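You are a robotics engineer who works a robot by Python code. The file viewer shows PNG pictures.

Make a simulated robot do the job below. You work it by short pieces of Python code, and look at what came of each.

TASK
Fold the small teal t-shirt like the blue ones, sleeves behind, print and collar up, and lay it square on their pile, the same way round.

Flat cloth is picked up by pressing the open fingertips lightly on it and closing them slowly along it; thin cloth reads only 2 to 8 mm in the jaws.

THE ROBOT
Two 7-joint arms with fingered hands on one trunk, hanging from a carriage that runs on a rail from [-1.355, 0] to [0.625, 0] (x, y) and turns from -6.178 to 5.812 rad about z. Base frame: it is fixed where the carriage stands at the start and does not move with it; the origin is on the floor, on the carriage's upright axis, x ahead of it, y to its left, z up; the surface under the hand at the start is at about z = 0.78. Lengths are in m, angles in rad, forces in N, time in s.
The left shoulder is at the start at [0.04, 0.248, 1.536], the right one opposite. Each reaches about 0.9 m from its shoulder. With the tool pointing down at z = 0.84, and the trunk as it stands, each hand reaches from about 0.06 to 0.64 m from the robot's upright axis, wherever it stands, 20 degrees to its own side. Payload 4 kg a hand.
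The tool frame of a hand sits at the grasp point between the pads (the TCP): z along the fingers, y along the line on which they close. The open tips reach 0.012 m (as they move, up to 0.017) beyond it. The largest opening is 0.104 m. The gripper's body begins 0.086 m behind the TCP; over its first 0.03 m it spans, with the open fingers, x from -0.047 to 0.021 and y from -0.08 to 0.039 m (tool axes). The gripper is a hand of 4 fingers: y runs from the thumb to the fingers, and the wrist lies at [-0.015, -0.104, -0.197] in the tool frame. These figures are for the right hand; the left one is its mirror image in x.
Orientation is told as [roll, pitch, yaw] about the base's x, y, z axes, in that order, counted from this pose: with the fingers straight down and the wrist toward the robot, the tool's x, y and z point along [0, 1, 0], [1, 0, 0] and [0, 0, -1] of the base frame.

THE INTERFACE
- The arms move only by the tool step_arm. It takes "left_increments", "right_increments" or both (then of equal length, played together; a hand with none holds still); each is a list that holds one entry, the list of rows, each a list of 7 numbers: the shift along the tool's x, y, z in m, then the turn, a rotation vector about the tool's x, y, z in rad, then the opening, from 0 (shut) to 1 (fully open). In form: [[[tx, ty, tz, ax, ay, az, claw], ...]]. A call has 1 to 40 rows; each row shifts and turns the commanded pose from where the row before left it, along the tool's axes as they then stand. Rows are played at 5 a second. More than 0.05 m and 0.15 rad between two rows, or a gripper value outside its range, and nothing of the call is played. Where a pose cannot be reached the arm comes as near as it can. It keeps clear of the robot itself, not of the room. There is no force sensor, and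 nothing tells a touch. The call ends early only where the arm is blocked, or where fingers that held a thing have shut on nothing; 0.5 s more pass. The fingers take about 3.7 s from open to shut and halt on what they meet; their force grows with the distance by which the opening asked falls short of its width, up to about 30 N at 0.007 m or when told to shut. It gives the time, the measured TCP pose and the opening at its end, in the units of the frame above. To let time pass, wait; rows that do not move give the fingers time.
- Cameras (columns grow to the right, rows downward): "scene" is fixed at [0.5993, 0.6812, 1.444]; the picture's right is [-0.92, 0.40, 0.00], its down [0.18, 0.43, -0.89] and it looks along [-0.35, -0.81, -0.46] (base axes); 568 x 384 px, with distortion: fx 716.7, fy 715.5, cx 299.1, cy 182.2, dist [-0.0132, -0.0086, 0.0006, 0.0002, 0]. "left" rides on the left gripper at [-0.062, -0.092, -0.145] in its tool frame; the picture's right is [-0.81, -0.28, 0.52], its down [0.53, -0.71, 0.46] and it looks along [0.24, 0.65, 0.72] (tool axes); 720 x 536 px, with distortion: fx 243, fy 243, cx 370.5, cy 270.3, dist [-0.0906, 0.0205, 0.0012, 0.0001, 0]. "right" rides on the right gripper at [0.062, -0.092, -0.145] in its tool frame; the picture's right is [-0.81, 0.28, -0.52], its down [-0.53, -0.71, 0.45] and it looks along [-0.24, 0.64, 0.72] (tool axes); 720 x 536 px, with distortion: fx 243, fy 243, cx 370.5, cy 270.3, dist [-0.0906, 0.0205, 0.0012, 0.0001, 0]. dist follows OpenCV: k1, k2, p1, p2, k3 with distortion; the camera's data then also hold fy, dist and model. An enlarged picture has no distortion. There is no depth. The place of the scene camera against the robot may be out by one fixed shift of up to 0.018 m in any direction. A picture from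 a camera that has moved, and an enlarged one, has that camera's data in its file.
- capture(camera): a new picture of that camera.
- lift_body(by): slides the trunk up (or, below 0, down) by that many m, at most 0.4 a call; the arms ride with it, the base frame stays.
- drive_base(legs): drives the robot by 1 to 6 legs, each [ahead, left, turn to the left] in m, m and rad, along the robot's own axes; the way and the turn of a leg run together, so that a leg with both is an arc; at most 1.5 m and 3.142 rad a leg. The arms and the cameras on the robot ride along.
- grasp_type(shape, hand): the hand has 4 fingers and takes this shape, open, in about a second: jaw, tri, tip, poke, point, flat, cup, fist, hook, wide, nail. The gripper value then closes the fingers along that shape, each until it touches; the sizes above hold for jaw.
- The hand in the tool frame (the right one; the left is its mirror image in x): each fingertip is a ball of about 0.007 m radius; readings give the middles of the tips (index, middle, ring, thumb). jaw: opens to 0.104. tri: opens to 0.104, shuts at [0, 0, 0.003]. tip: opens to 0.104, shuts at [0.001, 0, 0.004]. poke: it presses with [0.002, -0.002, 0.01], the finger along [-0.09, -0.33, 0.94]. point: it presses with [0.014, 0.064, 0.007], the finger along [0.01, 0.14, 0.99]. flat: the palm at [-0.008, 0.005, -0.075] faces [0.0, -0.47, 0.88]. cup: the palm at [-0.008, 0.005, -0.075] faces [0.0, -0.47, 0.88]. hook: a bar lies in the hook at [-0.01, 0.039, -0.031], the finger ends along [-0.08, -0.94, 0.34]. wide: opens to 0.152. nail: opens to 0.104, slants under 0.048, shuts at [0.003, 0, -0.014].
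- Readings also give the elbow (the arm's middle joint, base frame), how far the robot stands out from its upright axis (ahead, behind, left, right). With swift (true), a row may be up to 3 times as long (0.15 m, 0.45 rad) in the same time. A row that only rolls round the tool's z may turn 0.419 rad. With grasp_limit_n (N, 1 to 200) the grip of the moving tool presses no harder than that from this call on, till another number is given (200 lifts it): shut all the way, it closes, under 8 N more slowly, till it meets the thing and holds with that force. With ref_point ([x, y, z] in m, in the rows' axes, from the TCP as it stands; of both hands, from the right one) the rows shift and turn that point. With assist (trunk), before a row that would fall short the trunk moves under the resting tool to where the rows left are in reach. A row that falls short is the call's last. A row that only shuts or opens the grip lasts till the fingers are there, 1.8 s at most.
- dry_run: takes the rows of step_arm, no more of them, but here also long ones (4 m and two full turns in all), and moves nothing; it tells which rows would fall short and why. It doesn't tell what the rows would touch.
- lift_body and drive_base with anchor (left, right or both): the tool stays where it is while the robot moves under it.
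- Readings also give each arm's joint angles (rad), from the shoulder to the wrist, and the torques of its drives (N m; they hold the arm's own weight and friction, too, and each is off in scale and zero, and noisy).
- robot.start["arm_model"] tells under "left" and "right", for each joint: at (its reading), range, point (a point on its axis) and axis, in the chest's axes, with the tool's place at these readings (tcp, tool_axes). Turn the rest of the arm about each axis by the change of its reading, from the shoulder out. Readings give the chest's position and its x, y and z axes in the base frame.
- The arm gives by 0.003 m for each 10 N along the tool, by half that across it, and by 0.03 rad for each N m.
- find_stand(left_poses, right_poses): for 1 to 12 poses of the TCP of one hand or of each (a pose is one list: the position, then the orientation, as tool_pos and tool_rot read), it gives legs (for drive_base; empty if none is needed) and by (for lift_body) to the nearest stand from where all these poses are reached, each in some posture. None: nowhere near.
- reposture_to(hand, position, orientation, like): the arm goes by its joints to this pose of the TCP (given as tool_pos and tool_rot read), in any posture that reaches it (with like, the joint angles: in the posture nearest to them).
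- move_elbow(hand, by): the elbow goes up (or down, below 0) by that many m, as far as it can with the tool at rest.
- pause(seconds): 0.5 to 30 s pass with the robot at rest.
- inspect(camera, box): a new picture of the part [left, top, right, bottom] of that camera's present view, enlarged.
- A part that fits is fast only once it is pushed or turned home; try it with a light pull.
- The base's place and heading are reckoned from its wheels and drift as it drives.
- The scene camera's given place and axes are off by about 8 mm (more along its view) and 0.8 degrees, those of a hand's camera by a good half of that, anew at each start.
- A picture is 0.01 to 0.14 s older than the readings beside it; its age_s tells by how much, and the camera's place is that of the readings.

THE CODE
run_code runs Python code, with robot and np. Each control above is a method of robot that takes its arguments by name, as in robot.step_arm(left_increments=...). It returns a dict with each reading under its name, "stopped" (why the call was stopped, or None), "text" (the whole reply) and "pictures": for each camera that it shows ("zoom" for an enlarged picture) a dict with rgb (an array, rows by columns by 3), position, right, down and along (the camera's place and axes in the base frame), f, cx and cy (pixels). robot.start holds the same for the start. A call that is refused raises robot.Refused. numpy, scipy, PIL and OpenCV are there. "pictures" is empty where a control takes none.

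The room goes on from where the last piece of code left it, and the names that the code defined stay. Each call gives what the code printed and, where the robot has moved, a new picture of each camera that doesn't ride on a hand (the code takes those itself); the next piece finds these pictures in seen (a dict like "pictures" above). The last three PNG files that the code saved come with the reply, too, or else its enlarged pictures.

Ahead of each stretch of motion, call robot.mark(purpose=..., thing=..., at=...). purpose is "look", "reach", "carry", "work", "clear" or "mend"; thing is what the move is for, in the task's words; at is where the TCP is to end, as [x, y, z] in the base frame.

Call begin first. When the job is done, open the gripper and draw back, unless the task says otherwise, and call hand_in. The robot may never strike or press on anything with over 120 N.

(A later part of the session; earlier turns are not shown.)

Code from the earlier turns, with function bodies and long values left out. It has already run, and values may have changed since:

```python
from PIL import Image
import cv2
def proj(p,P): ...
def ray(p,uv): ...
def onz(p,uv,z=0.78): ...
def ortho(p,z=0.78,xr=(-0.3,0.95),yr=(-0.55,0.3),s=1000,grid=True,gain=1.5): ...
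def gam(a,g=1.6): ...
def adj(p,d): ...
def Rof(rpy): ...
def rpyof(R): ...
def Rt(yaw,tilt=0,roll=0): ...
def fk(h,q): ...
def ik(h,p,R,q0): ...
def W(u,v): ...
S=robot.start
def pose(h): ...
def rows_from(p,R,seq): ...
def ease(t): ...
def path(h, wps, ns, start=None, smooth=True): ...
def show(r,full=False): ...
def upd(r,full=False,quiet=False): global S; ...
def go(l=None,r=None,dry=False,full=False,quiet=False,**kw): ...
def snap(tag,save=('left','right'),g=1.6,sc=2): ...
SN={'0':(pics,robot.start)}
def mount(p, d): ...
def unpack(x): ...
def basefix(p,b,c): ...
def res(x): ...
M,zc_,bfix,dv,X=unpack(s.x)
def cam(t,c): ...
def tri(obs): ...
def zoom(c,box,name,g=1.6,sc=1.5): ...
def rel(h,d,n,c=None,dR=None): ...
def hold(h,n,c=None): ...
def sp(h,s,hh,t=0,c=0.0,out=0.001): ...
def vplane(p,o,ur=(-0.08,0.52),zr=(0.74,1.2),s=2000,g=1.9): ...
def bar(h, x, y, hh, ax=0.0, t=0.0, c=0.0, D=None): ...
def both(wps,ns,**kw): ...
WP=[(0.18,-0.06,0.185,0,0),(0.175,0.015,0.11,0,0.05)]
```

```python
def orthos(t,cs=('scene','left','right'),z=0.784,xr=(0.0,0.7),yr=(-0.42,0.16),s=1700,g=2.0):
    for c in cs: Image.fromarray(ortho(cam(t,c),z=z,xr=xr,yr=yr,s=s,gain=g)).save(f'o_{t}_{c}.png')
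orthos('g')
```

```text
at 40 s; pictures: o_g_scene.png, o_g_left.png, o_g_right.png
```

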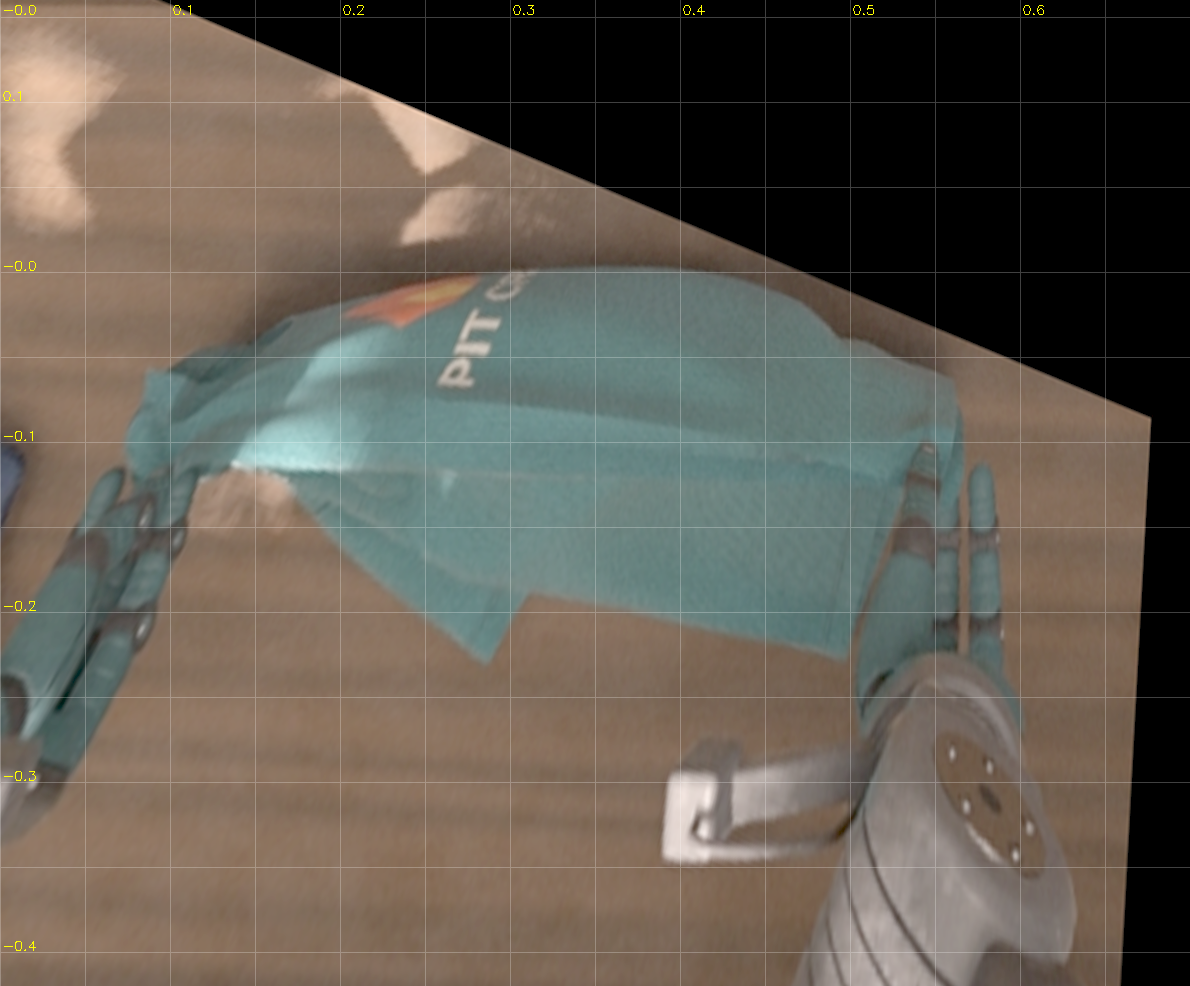

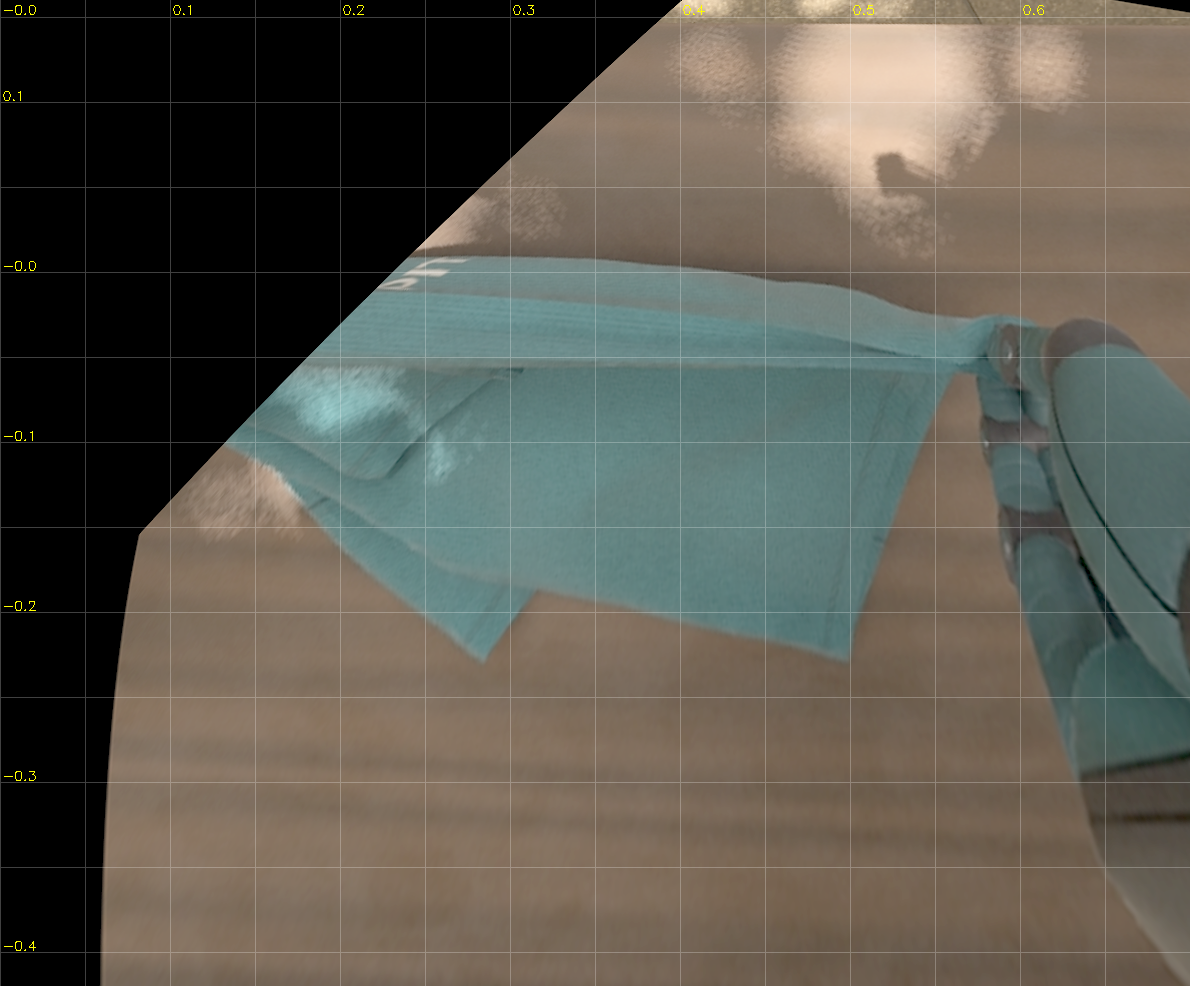

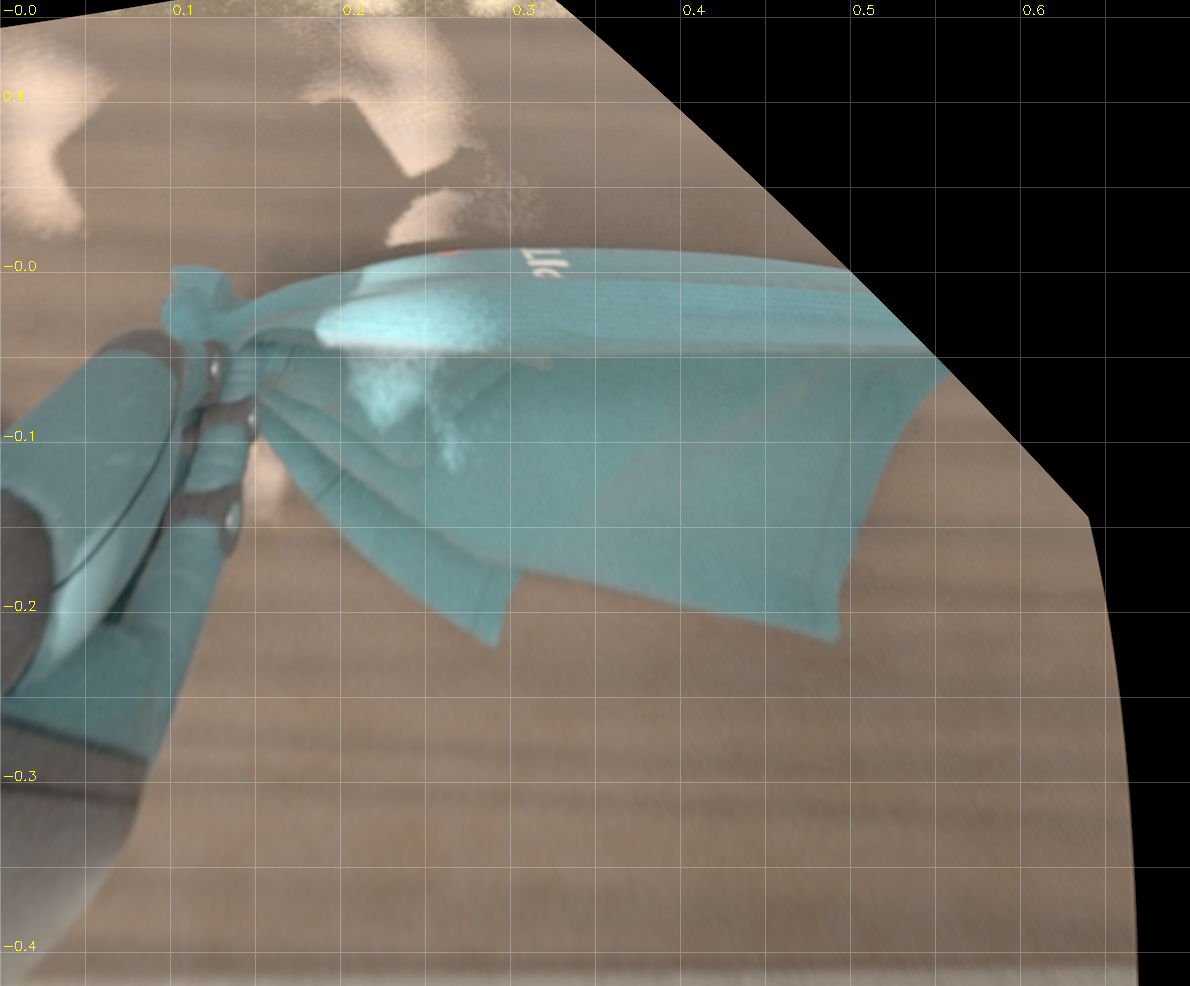

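```python
WP=[(0.187,0.062,0.07,0,0.12),(0.195,0.092,0.022,0,0.15)]
rows=both(WP,[4,5]); o=go(*rows,dry=True)
if 'every row is in reach' in o['text']:
    go(*rows,full=True)
    P=snap('h',g=1.9)
```

```text
every row is in reach
left fingertips at the last pose, as now bent (base frame): [[0.573, 0.08, 0.797], [0.587, 0.083, 0.798], [0.605, 0.085, 0.801], [0.577, 0.093, 0.802]]
right fingertips at the last pose, as now bent (base frame): [[0.202, 0.088, 0.799], [0.183, 0.081, 0.796], [0.168, 0.089, 0.802], [0.193, 0.089, 0.804]]
t 41.9 stopped None base [0.3923, 0.0006, -1.634] chest z 1.6265 out [0.25, 0.24, 0.37, 0.41]
left [0.5766, 0.0912, 0.8023] [0.0, 0.15, -1.569] w 0.0072 elbow [0.6899, 0.1001, 1.3458]
   q [-0.576, 0.201, -0.888, 0.724, -1.78, -0.714, 2.583] 
   tq [-7.95, 0.54, -1.01, 0.67, -0.09, -0.57, 0.01] 
   tips [[-0.004, 0.012, 0.0032], [0.0102, 0.0084, 0.0032], [0.0279, 0.0062, -0.0003], [-0.0007, -0.0022, 0.0003]]
right [0.1952, 0.0919, 0.8031] [0.0, 0.157, -1.574] w 0.0024 elbow [0.0749, 0.1329, 1.349]
   q [-0.562, 0.318, -0.922, 0.843, -1.74, -0.63, 2.484] 
   tq [-9.77, 2.72, -2.34, 2.28, -0.07, -0.31, 0.01] 
   tips [[0.007, 0.005, 0.0027], [-0.0118, 0.0126, 0.0052], [-0.027, 0.0045, 0.0], [-0.0018, 0.0041, -0.0016]]
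at 42 s; pictures: scene, h_left.png, h_right.png
```

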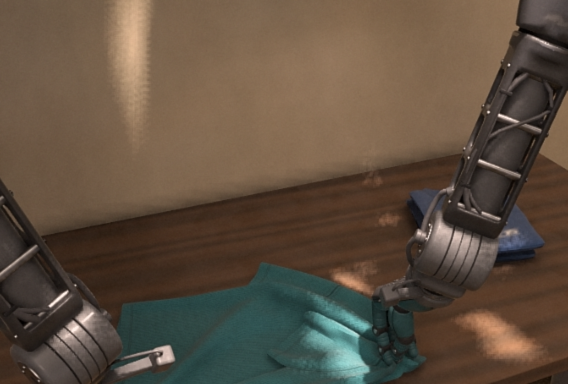

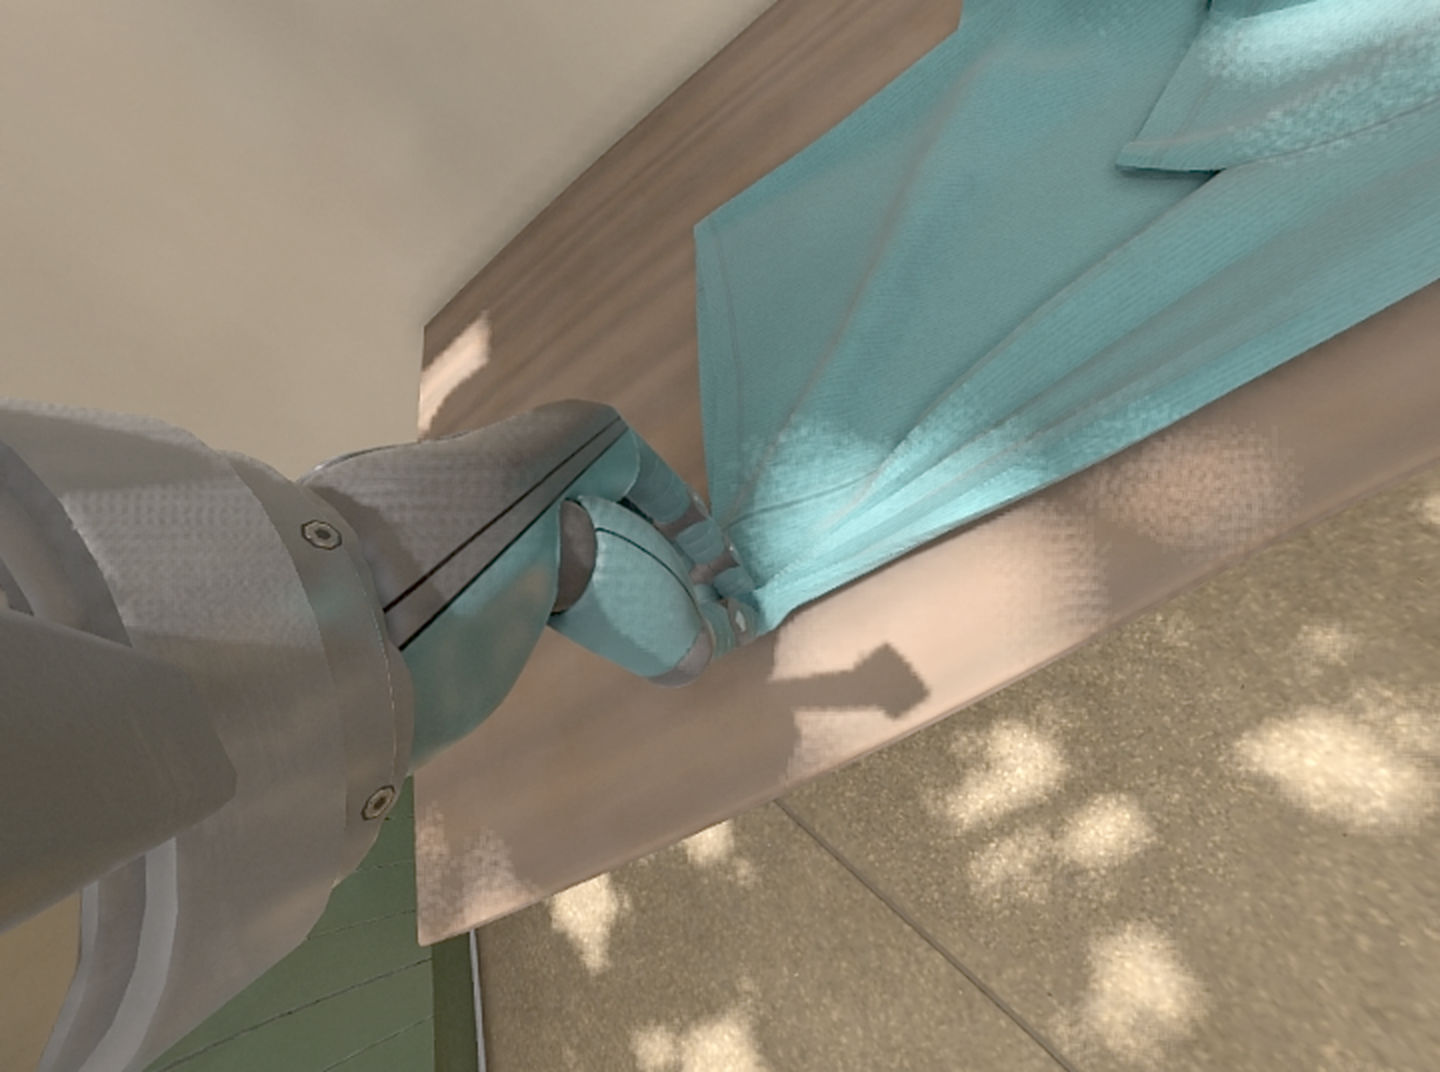

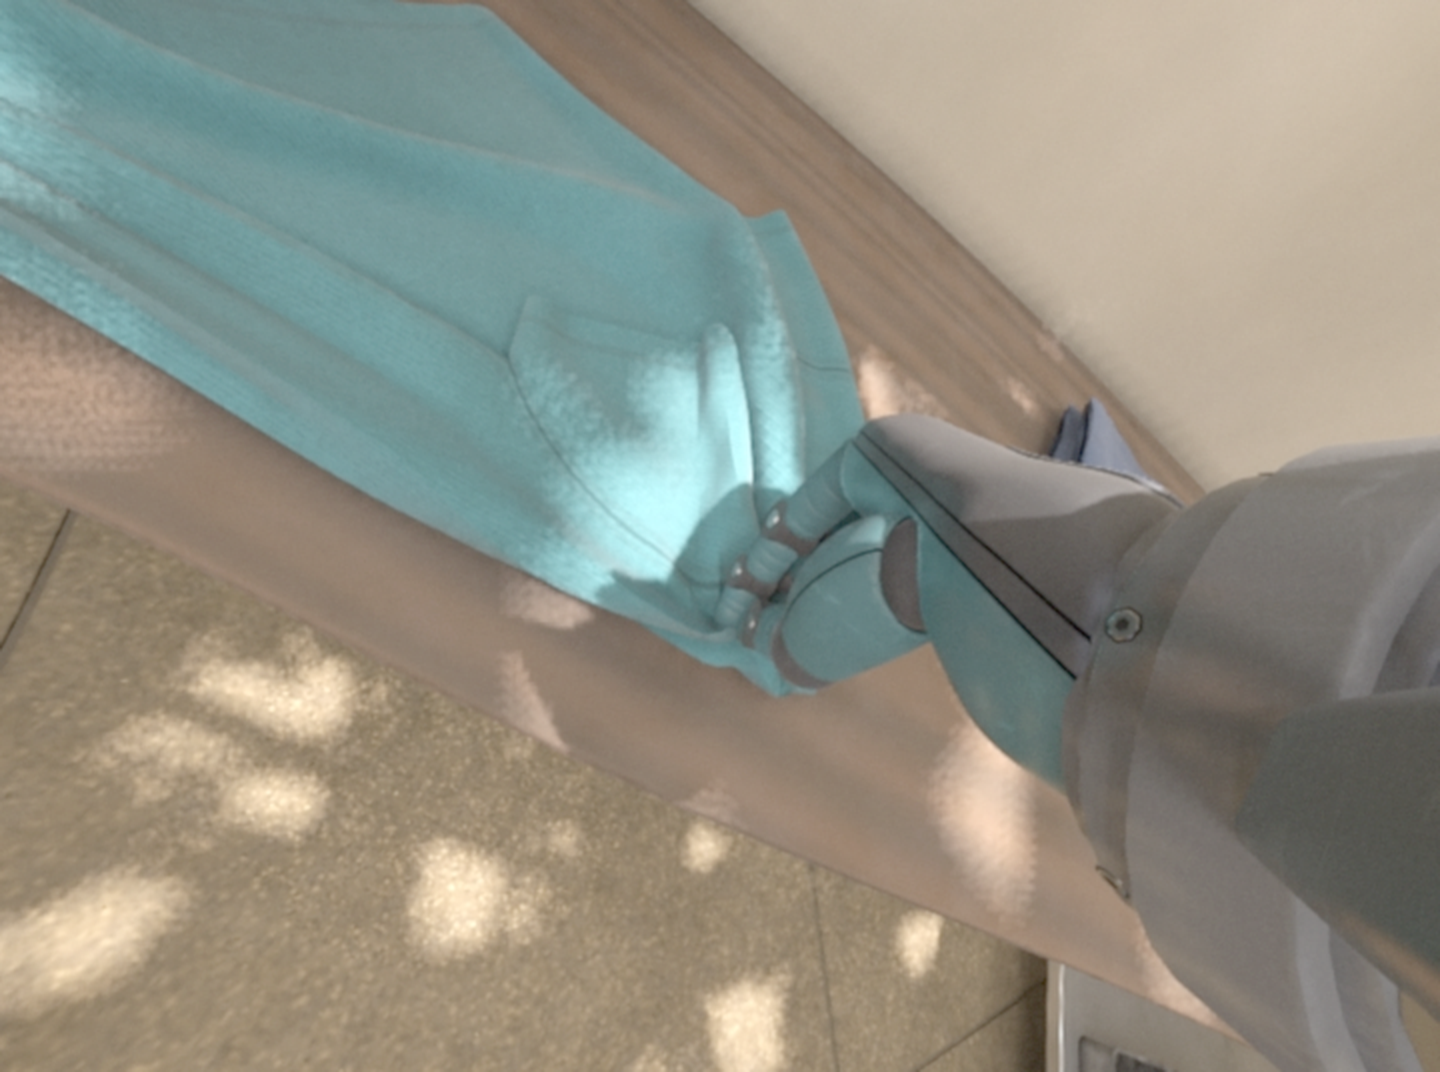

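```python
robot.mark(purpose='clear',thing='teal t-shirt',at=[0.2,0.05,0.93])
WP=[(0.195,0.092,0.024,0,0.15,0.3),(0.195,0.092,0.06,0,0.15,0.4),(0.2,0.05,0.15,0,0.15,0.45)]
go(*both(WP,[6,3,5]),full=True)
P=snap('i',save=()); orthos('i',xr=(0.05,0.7),yr=(-0.32,0.16),s=1900)
```

```text
t 45.6 stopped None base [0.3923, 0.0006, -1.634] chest z 1.6265 out [0.25, 0.27, 0.46, 0.48]
left [0.5822, 0.0506, 0.9292] [0.002, 0.154, -1.569] w 0.0439 elbow [0.78, 0.1689, 1.4379]
   q [-0.976, 0.456, -0.654, 1.578, -1.382, -0.646, 1.927] 
   tq [-8.55, 1.79, -2.21, 3.02, -0.48, -0.34, 0.08] 
   tips [[-0.0062, 0.0305, 0.0037], [0.0112, 0.0297, 0.0038], [0.0281, 0.0311, -0.0002], [0.0016, -0.0315, 0.0029]]
right [0.2005, 0.0515, 0.93] [0.0, 0.152, -1.575] w 0.0462 elbow [0.0041, 0.2, 1.4338]
   q [-0.922, 0.55, -0.693, 1.625, -1.285, -0.609, 1.808] 
   tq [-9.37, 2.64, -3.38, 4.74, -0.39, -0.03, 0.1] 
   tips [[0.0059, 0.0305, 0.0039], [-0.0113, 0.0303, 0.0036], [-0.0278, 0.0309, 0.0001], [-0.0004, -0.0309, 0.0032]]
at 46 s; pictures: scene, o_i_scene.png, o_i_left.png, o_i_right.png
```

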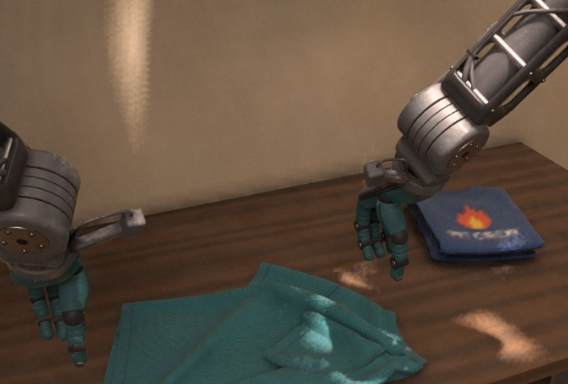

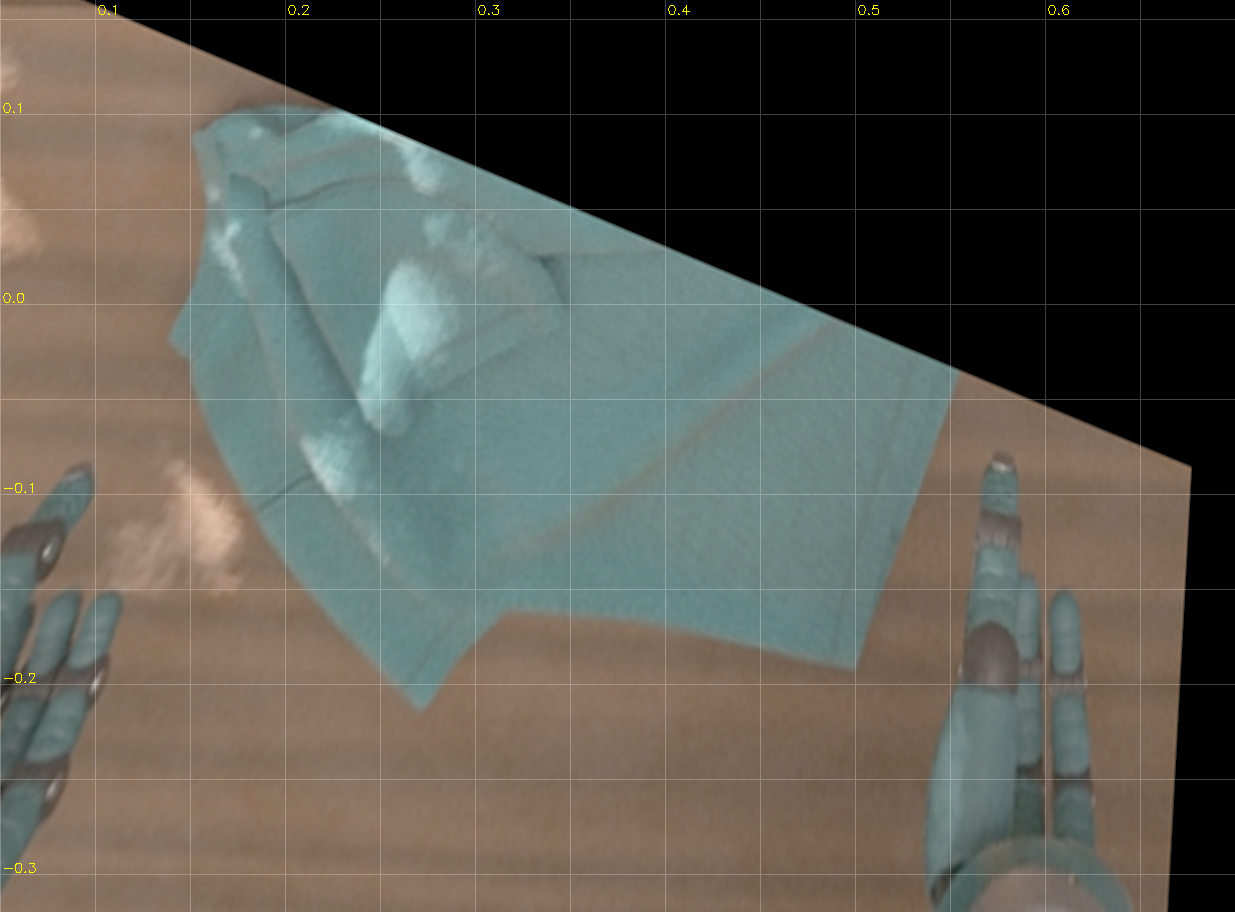

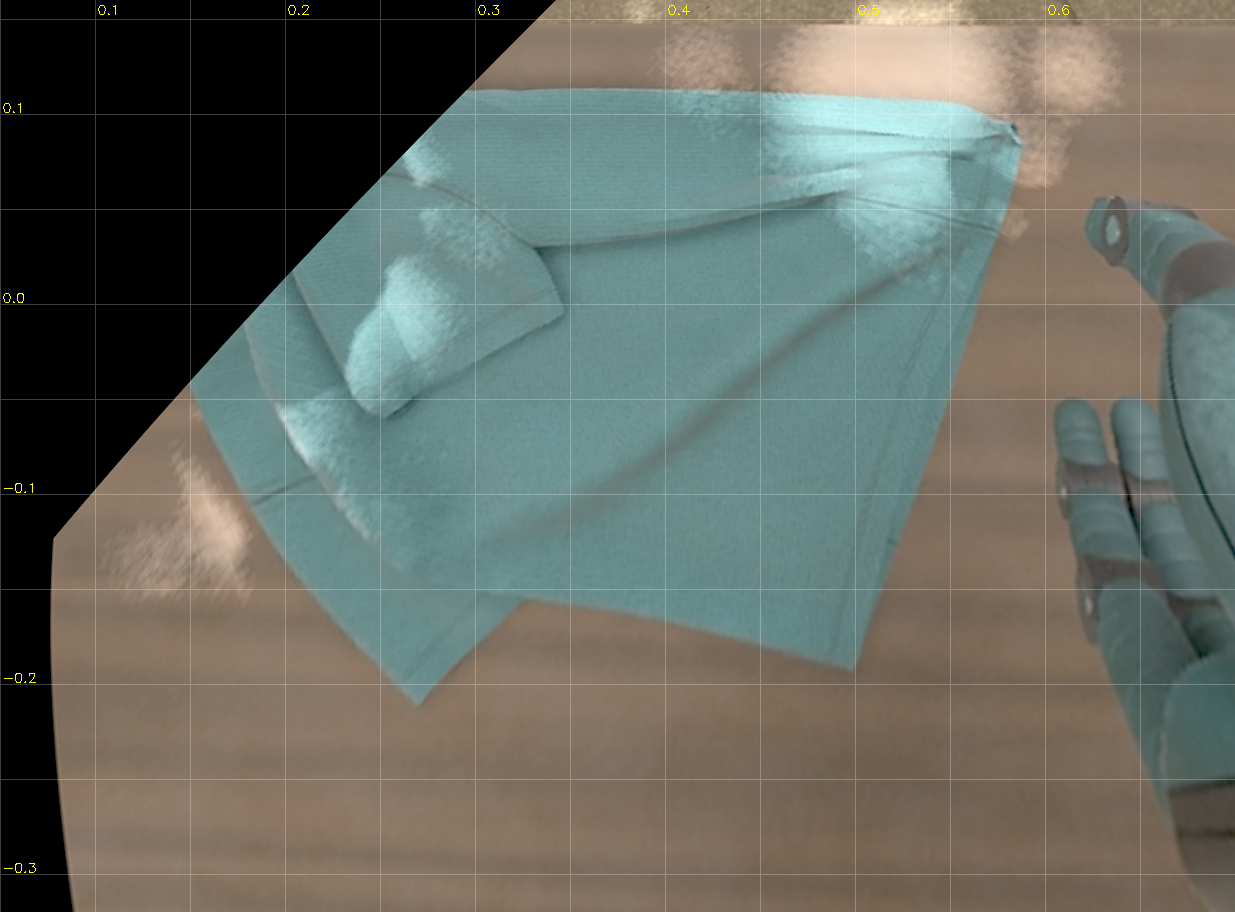

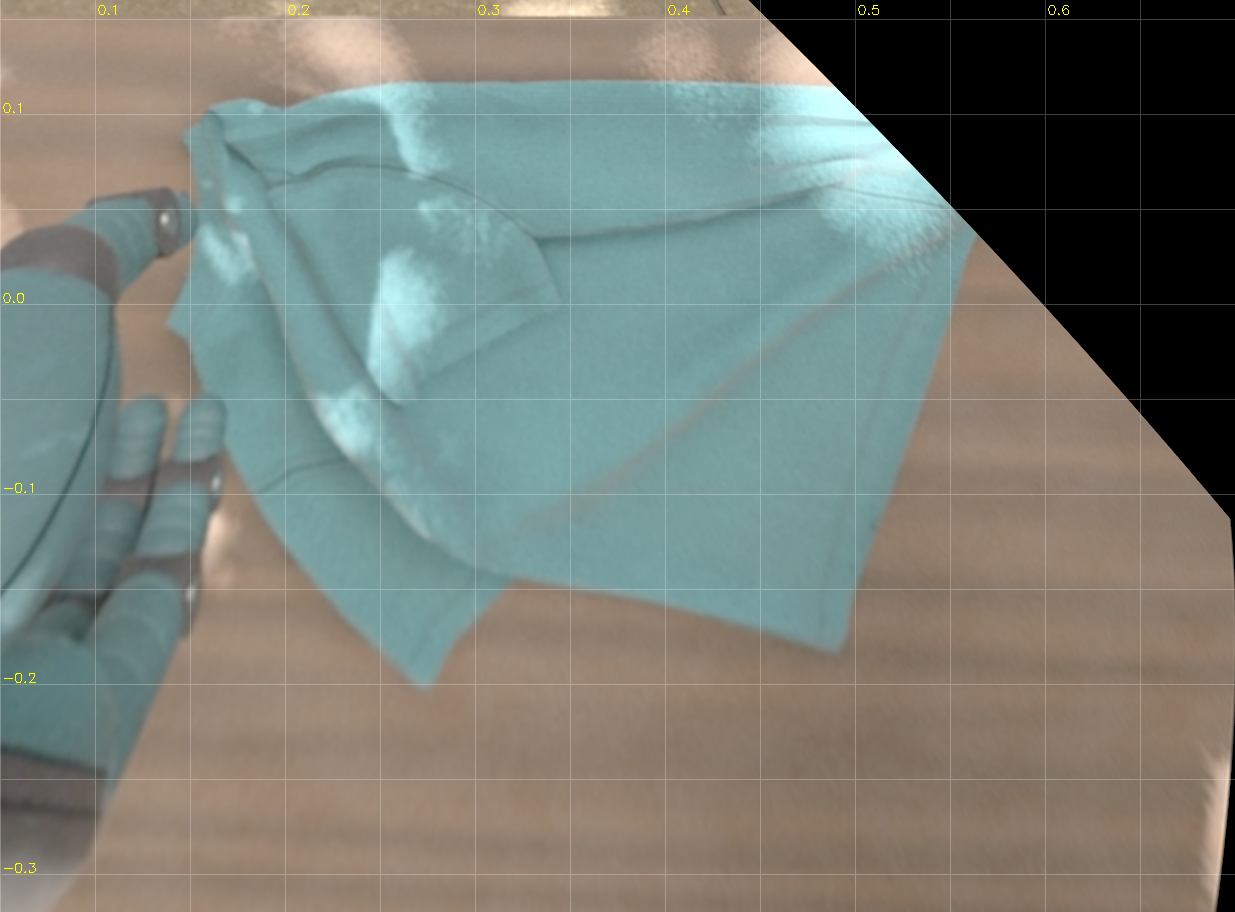

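```python
def dirv(a): return np.array([np.cos(a),np.sin(a),0])
aL=np.radians(-108); aR=np.radians(-92)
corner=np.array([0.498,-0.191,0]); tip=np.array([0.270,-0.211,0])
gL=corner-dirv(aL)*0.013+dirv(aL-np.pi/2)*0.022; gR=tip-dirv(aR)*0.020
print(gL,gR)
def at(p,z): return np.array([p[0],p[1],z])
l=path('left',[(at(gL+[0.01,0.03,0],0.875),Rt(aL,0.06),0.41),(at(gL,0.812),Rt(aL,0.04),0.39)],[9,5])
r_=path('right',[(at(gR+[-0.005,0.03,0],0.875),Rt(aR,0.06),0.41),(at(gR,0.812),Rt(aR,0.04),0.39)],[9,5])
o=go(l,r_,dry=True)
if 'every row is in reach' in o['text']:
    robot.mark(purpose='reach',thing='teal t-shirt, second sleeve and hem corner',at=[float(gR[0]),float(gR[1]),0.79])
    go(l,r_,full=True); P=snap('j',save=())
    def marked(t,c,xr,yr,s=4000,z=0.781,g=2.0):
        im=ortho(cam(t,c),z=z,xr=xr,yr=yr,s=s,gain=g)
        for h in ['left','right']:
            p,R=pose(h)
            for tp in S[h+'_fingertips']:
                w=p+R@np.array(tp); cv2.circle(im,(int((w[0]-xr[0])*s),int((yr[1]-w[1])*s)),int(0.007*s),(255,0,0),1)
        Image.fromarray(im).save(f'm_{t}_{c}.png')
    marked('j','left',(0.35,0.6),(-0.28,-0.08)); marked('j','right',(0.15,0.4),(-0.28,-0.08))
```

```text
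[ 0.48109398 -0.17183789  0.        ] [ 0.27069799 -0.19101218  0.        ]
every row is in reach
left fingertips at the last pose, as now bent (base frame): [[0.465, -0.199, 0.808], [0.481, -0.204, 0.808], [0.498, -0.21, 0.812], [0.491, -0.143, 0.811]]
right fingertips at the last pose, as now bent (base frame): [[0.276, -0.222, 0.807], [0.259, -0.221, 0.807], [0.242, -0.222, 0.811], [0.272, -0.161, 0.81]]
t 48.9 stopped None base [0.3923, 0.0006, -1.634] chest z 1.6274 out [0.27, 0.12, 0.36, 0.35]
left [0.4804, -0.1727, 0.8127] [-0.003, 0.035, -1.885] w 0.0394 elbow [0.674, 0.025, 1.3139]
   q [-0.333, 0.154, -0.698, 0.984, -1.419, -0.34, 1.74] 
   tq [-0.75, -2.55, -0.69, 3.3, -0.18, -0.18, -0.02] 
   tips [[-0.0054, 0.0273, 0.004], [0.011, 0.0262, 0.0043], [0.0285, 0.0282, 0.0003], [-0.0002, -0.0287, 0.0032]]
right [0.2715, -0.1927, 0.8122] [-0.002, 0.04, -1.598] w 0.0413 elbow [0.126, 0.0431, 1.309]
   q [-0.274, 0.127, -0.702, 0.951, -1.262, -0.457, 1.765] 
   tq [-1.28, -1.57, -1.72, 6.02, -0.19, 0.01, 0.08] 
   tips [[0.0061, 0.0268, 0.004], [-0.0106, 0.0269, 0.0044], [-0.0267, 0.0286, -0.0004], [0.0, -0.0281, 0.0035]]
at 49 s; pictures: scene, m_j_left.png, m_j_right.png
```

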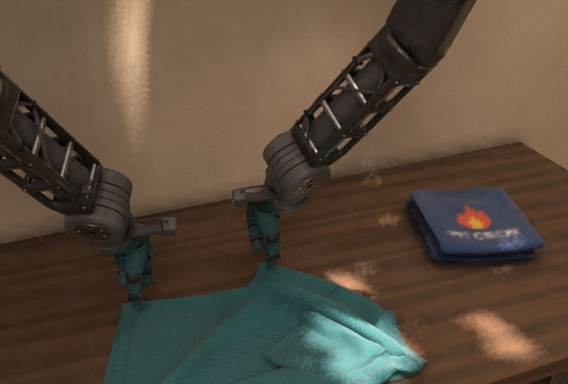

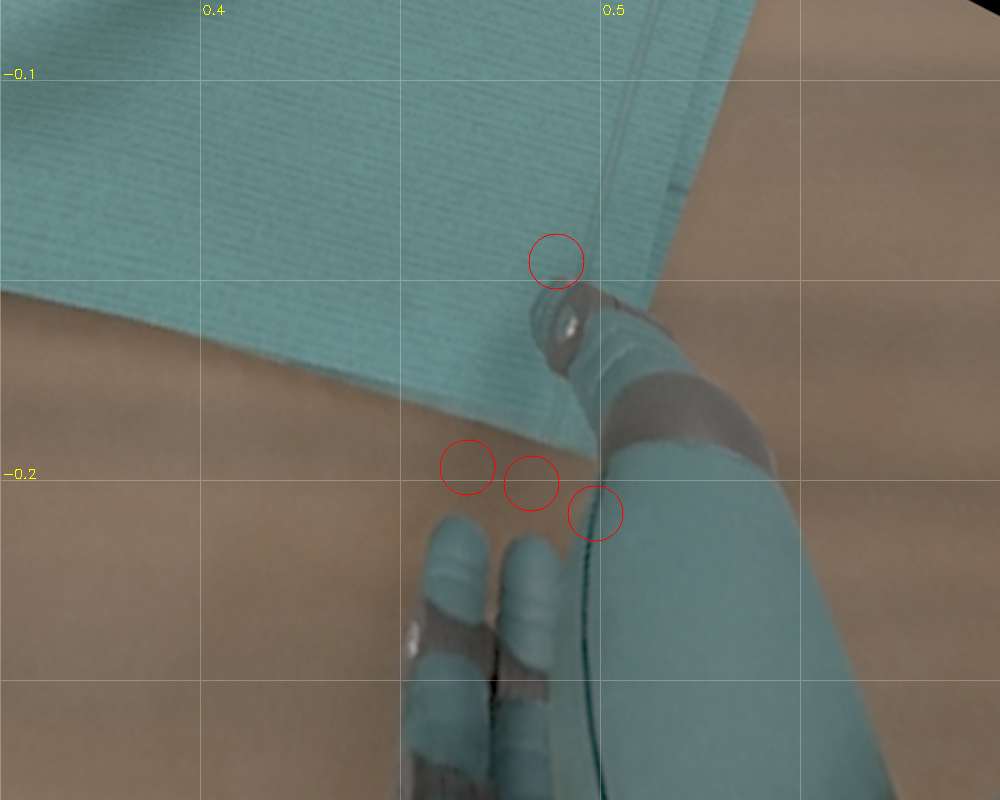

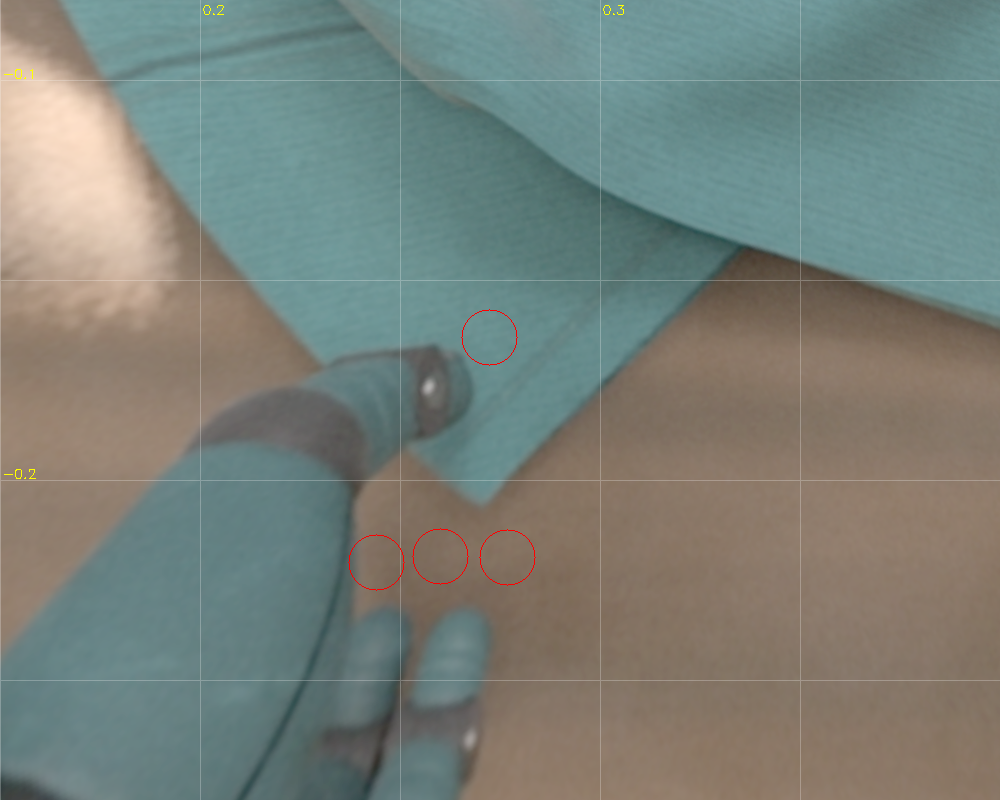

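```python
pL,RL=pose('left'); pR,RR=pose('right')
go(path('left',[(at(pL+[-0.002,0.002,0],0.790),Rt(aL,0.04),0.39)],[4]),path('right',[(at(pR+[-0.002,0.006,0],0.789),Rt(aR,0.04),0.39)],[4]),full=True)
```

```text
t 50.1 stopped None base [0.3923, 0.0006, -1.634] chest z 1.6276 out [0.26, 0.1, 0.35, 0.34]
left [0.4777, -0.1715, 0.7916] [-0.004, 0.038, -1.885] w 0.0393 elbow [0.6591, -0.0009, 1.3071]
   q [-0.241, 0.119, -0.784, 0.805, -1.583, -0.368, 1.995] 
   tq [-1.25, -1.25, -0.39, 2.29, -0.18, -0.2, 0.07] 
   tips [[-0.0054, 0.0273, 0.004], [0.011, 0.0262, 0.0043], [0.0285, 0.0282, 0.0003], [-0.0002, -0.0287, 0.0032]]
right [0.2701, -0.1866, 0.7903] [0.003, 0.037, -1.607] w 0.0413 elbow [0.1372, 0.0189, 1.3048]
   q [-0.199, 0.093, -0.766, 0.766, -1.44, -0.461, 2.03] 
   tq [-1.45, -0.83, -1.31, 4.17, -0.04, 0.02, -0.02] 
   tips [[0.0061, 0.0268, 0.004], [-0.0106, 0.0269, 0.0044], [-0.0267, 0.0286, -0.0004], [0.0, -0.0281, 0.0035]]
at 50 s; pictures: scene
```

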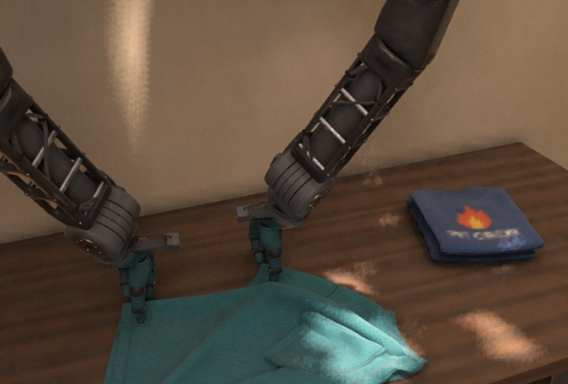

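```python
def sweep(h,c0,n=10,dz=-0.001,frac=1.0):
    p,R=pose(h); yv=R[:,1].copy(); yv[2]=0; yv/=np.linalg.norm(yv); seq=[]
    for i in range(1,n+1):
        c=c0*(1-i/n); seq.append((p-yv*frac*0.104*(c0-c)/2+np.array([0,0,dz*min(1,i/2)]),R,c))
    return rows_from(p,R,seq)
go(sweep('left',0.39),sweep('right',0.39),full=True)
zl=zoom('left',[280,220,480,400],'zl',sc=1.4,g=1.9); zr=zoom('right',[270,220,470,400],'zr',sc=1.4,g=1.9); zs_=zoom('scene',[90,240,310,340],'zs',sc=2.2,g=1.9)
```

```text
t 52.6 stopped None base [0.3924, 0.0006, -1.634] chest z 1.6274 out [0.25, 0.1, 0.35, 0.34]
left [0.4845, -0.154, 0.7909] [-0.004, 0.037, -1.883] w 0.0067 elbow [0.6659, 0.006, 1.3089]
   q [-0.264, 0.14, -0.815, 0.813, -1.616, -0.396, 2.053] 
   tq [-3.67, -1.74, -1.04, 1.12, 0.12, 0.7, 0.02] 
   tips [[-0.0066, 0.0112, 0.0047], [0.0109, 0.0108, 0.003], [0.0277, 0.0065, 0.0007], [-0.0027, -0.0021, -0.0009]]
right [0.2729, -0.1678, 0.7892] [0.007, 0.035, -1.605] w 0.0066 elbow [0.1351, 0.0279, 1.306]
   q [-0.223, 0.101, -0.791, 0.77, -1.477, -0.485, 2.086] 
   tq [-1.2, 0.53, -1.29, 2.27, -0.03, -0.37, 0.01] 
   tips [[0.0092, 0.0102, 0.0029], [-0.0106, 0.0077, 0.0019], [-0.0273, 0.0082, 0.0012], [0.0009, 0.0034, -0.003]]
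at 53 s; pictures: scene, zl.png, zr.png, zs.png
```

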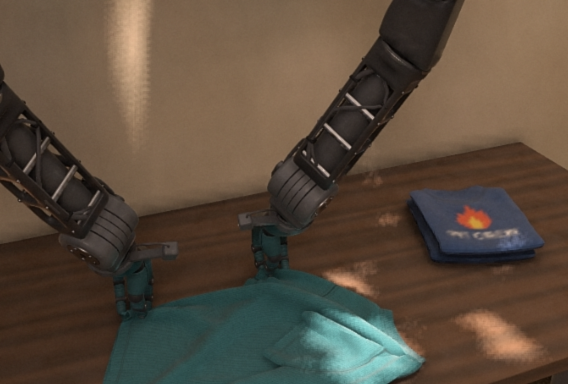

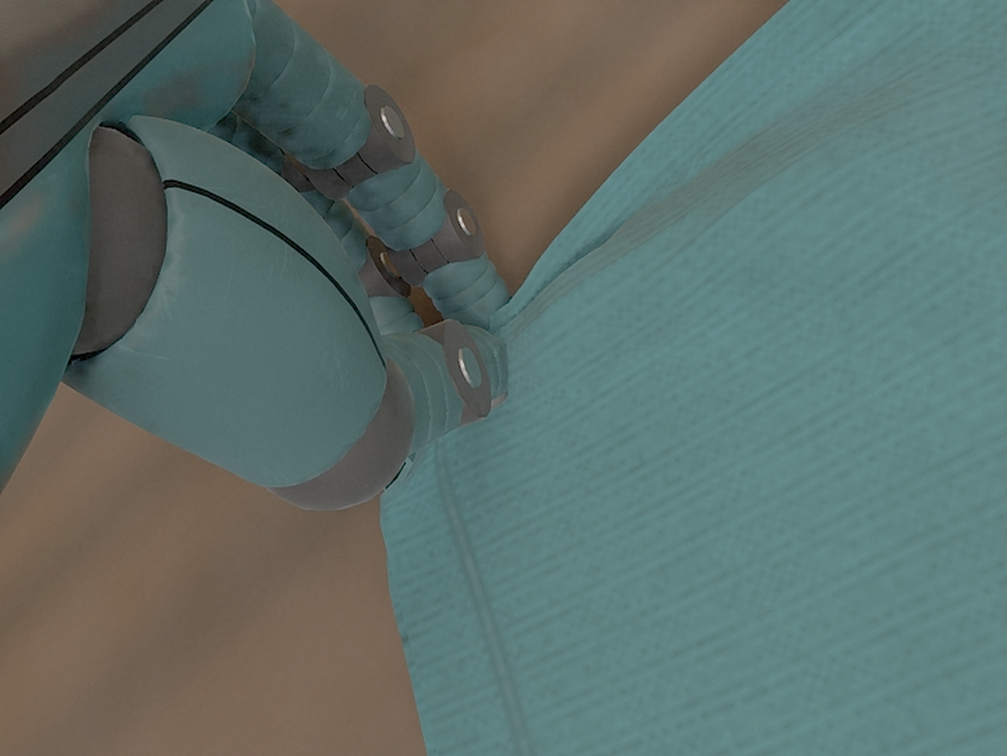

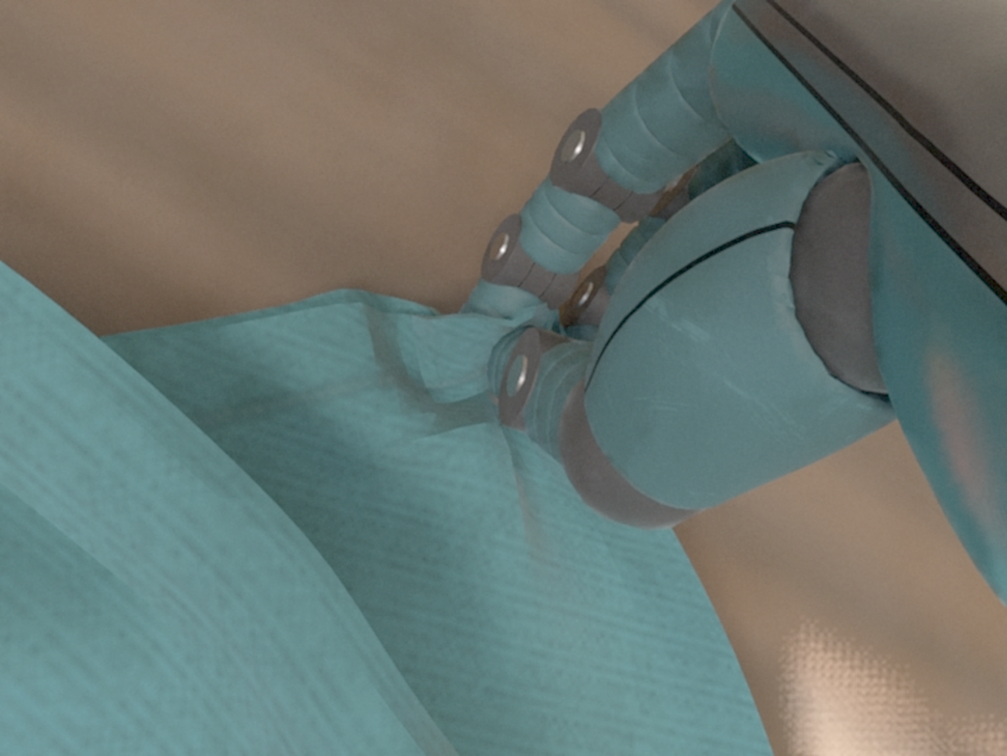

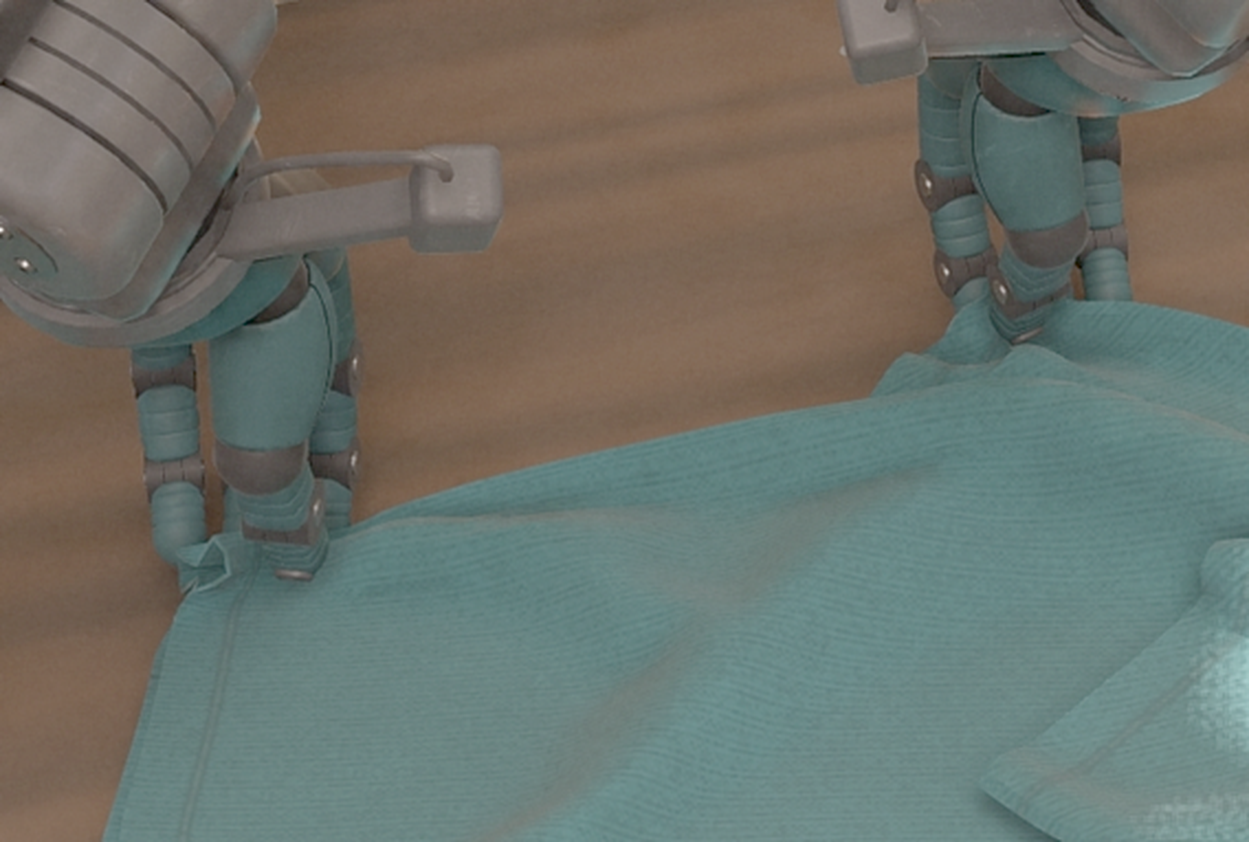

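```python
robot.mark(purpose='work',thing='teal t-shirt: stretch the second side flat and fold it with its sleeve onto the back',at=[0.255,0.0,0.815])
pL,RL=pose('left'); pR,RR=pose('right'); A=-np.pi/2
l=path('left',[(at(pL+[0.008,-0.003,0],0.808),Rt(aL+0.03,0.04),0),(np.array([0.545,-0.175,0.815]),Rt(A-0.08,0.05),0),(np.array([0.572,-0.205,0.812]),Rt(A,0.05),0)],[3,5,6])
r_=path('right',[(at(pR+[-0.002,-0.003,0],0.806),Rt(aR,0.04),0),(np.array([0.258,-0.195,0.812]),Rt(A-0.05,0.05),0),(np.array([0.250,-0.228,0.810]),Rt(A-0.1,0.05),0)],[3,5,6])
go(l,r_,full=True); P=snap('k',save=()); orthos('k',xr=(0.05,0.7),yr=(-0.32,0.16),s=1900,cs=('scene','right')); zs_=zoom('scene',[30,220,430,384],'zs',sc=2.4,g=1.9)
```

```text
t 56.0 stopped None base [0.3923, 0.0006, -1.634] chest z 1.6274 out [0.29, 0.13, 0.38, 0.35]
left [0.5716, -0.202, 0.8108] [0.006, 0.052, -1.578] w 0.0019 elbow [0.698, 0.029, 1.319]
   q [-0.361, 0.216, -0.553, 1.031, -1.267, -0.38, 1.796] 
   tq [-1.06, 0.72, 0.17, 3.11, -0.41, -0.32, 0.1] 
   tips [[-0.0069, 0.0123, 0.0048], [0.0115, 0.0079, 0.0028], [0.0277, 0.003, 0.0007], [-0.0039, -0.0008, -0.0003]]
right [0.2476, -0.2253, 0.8085] [-0.005, 0.056, -1.67] w 0.0034 elbow [0.126, 0.024, 1.3061]
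   q [-0.222, 0.119, -0.642, 0.918, -1.155, -0.438, 1.691] 
   tq [1.12, -0.38, -1.35, 5.87, -0.27, 0.03, 0.1] 
   tips [[0.0067, 0.0112, 0.004], [-0.0138, 0.0084, 0.0026], [-0.0273, 0.0038, 0.0009], [0.0001, 0.0043, -0.0032]]
code2:25: RuntimeWarning: overflow encountered in cast
  uv=proj(p,P).astype(np.float32)
at 58 s; pictures: scene, o_k_scene.png, o_k_right.png, zs.png
```

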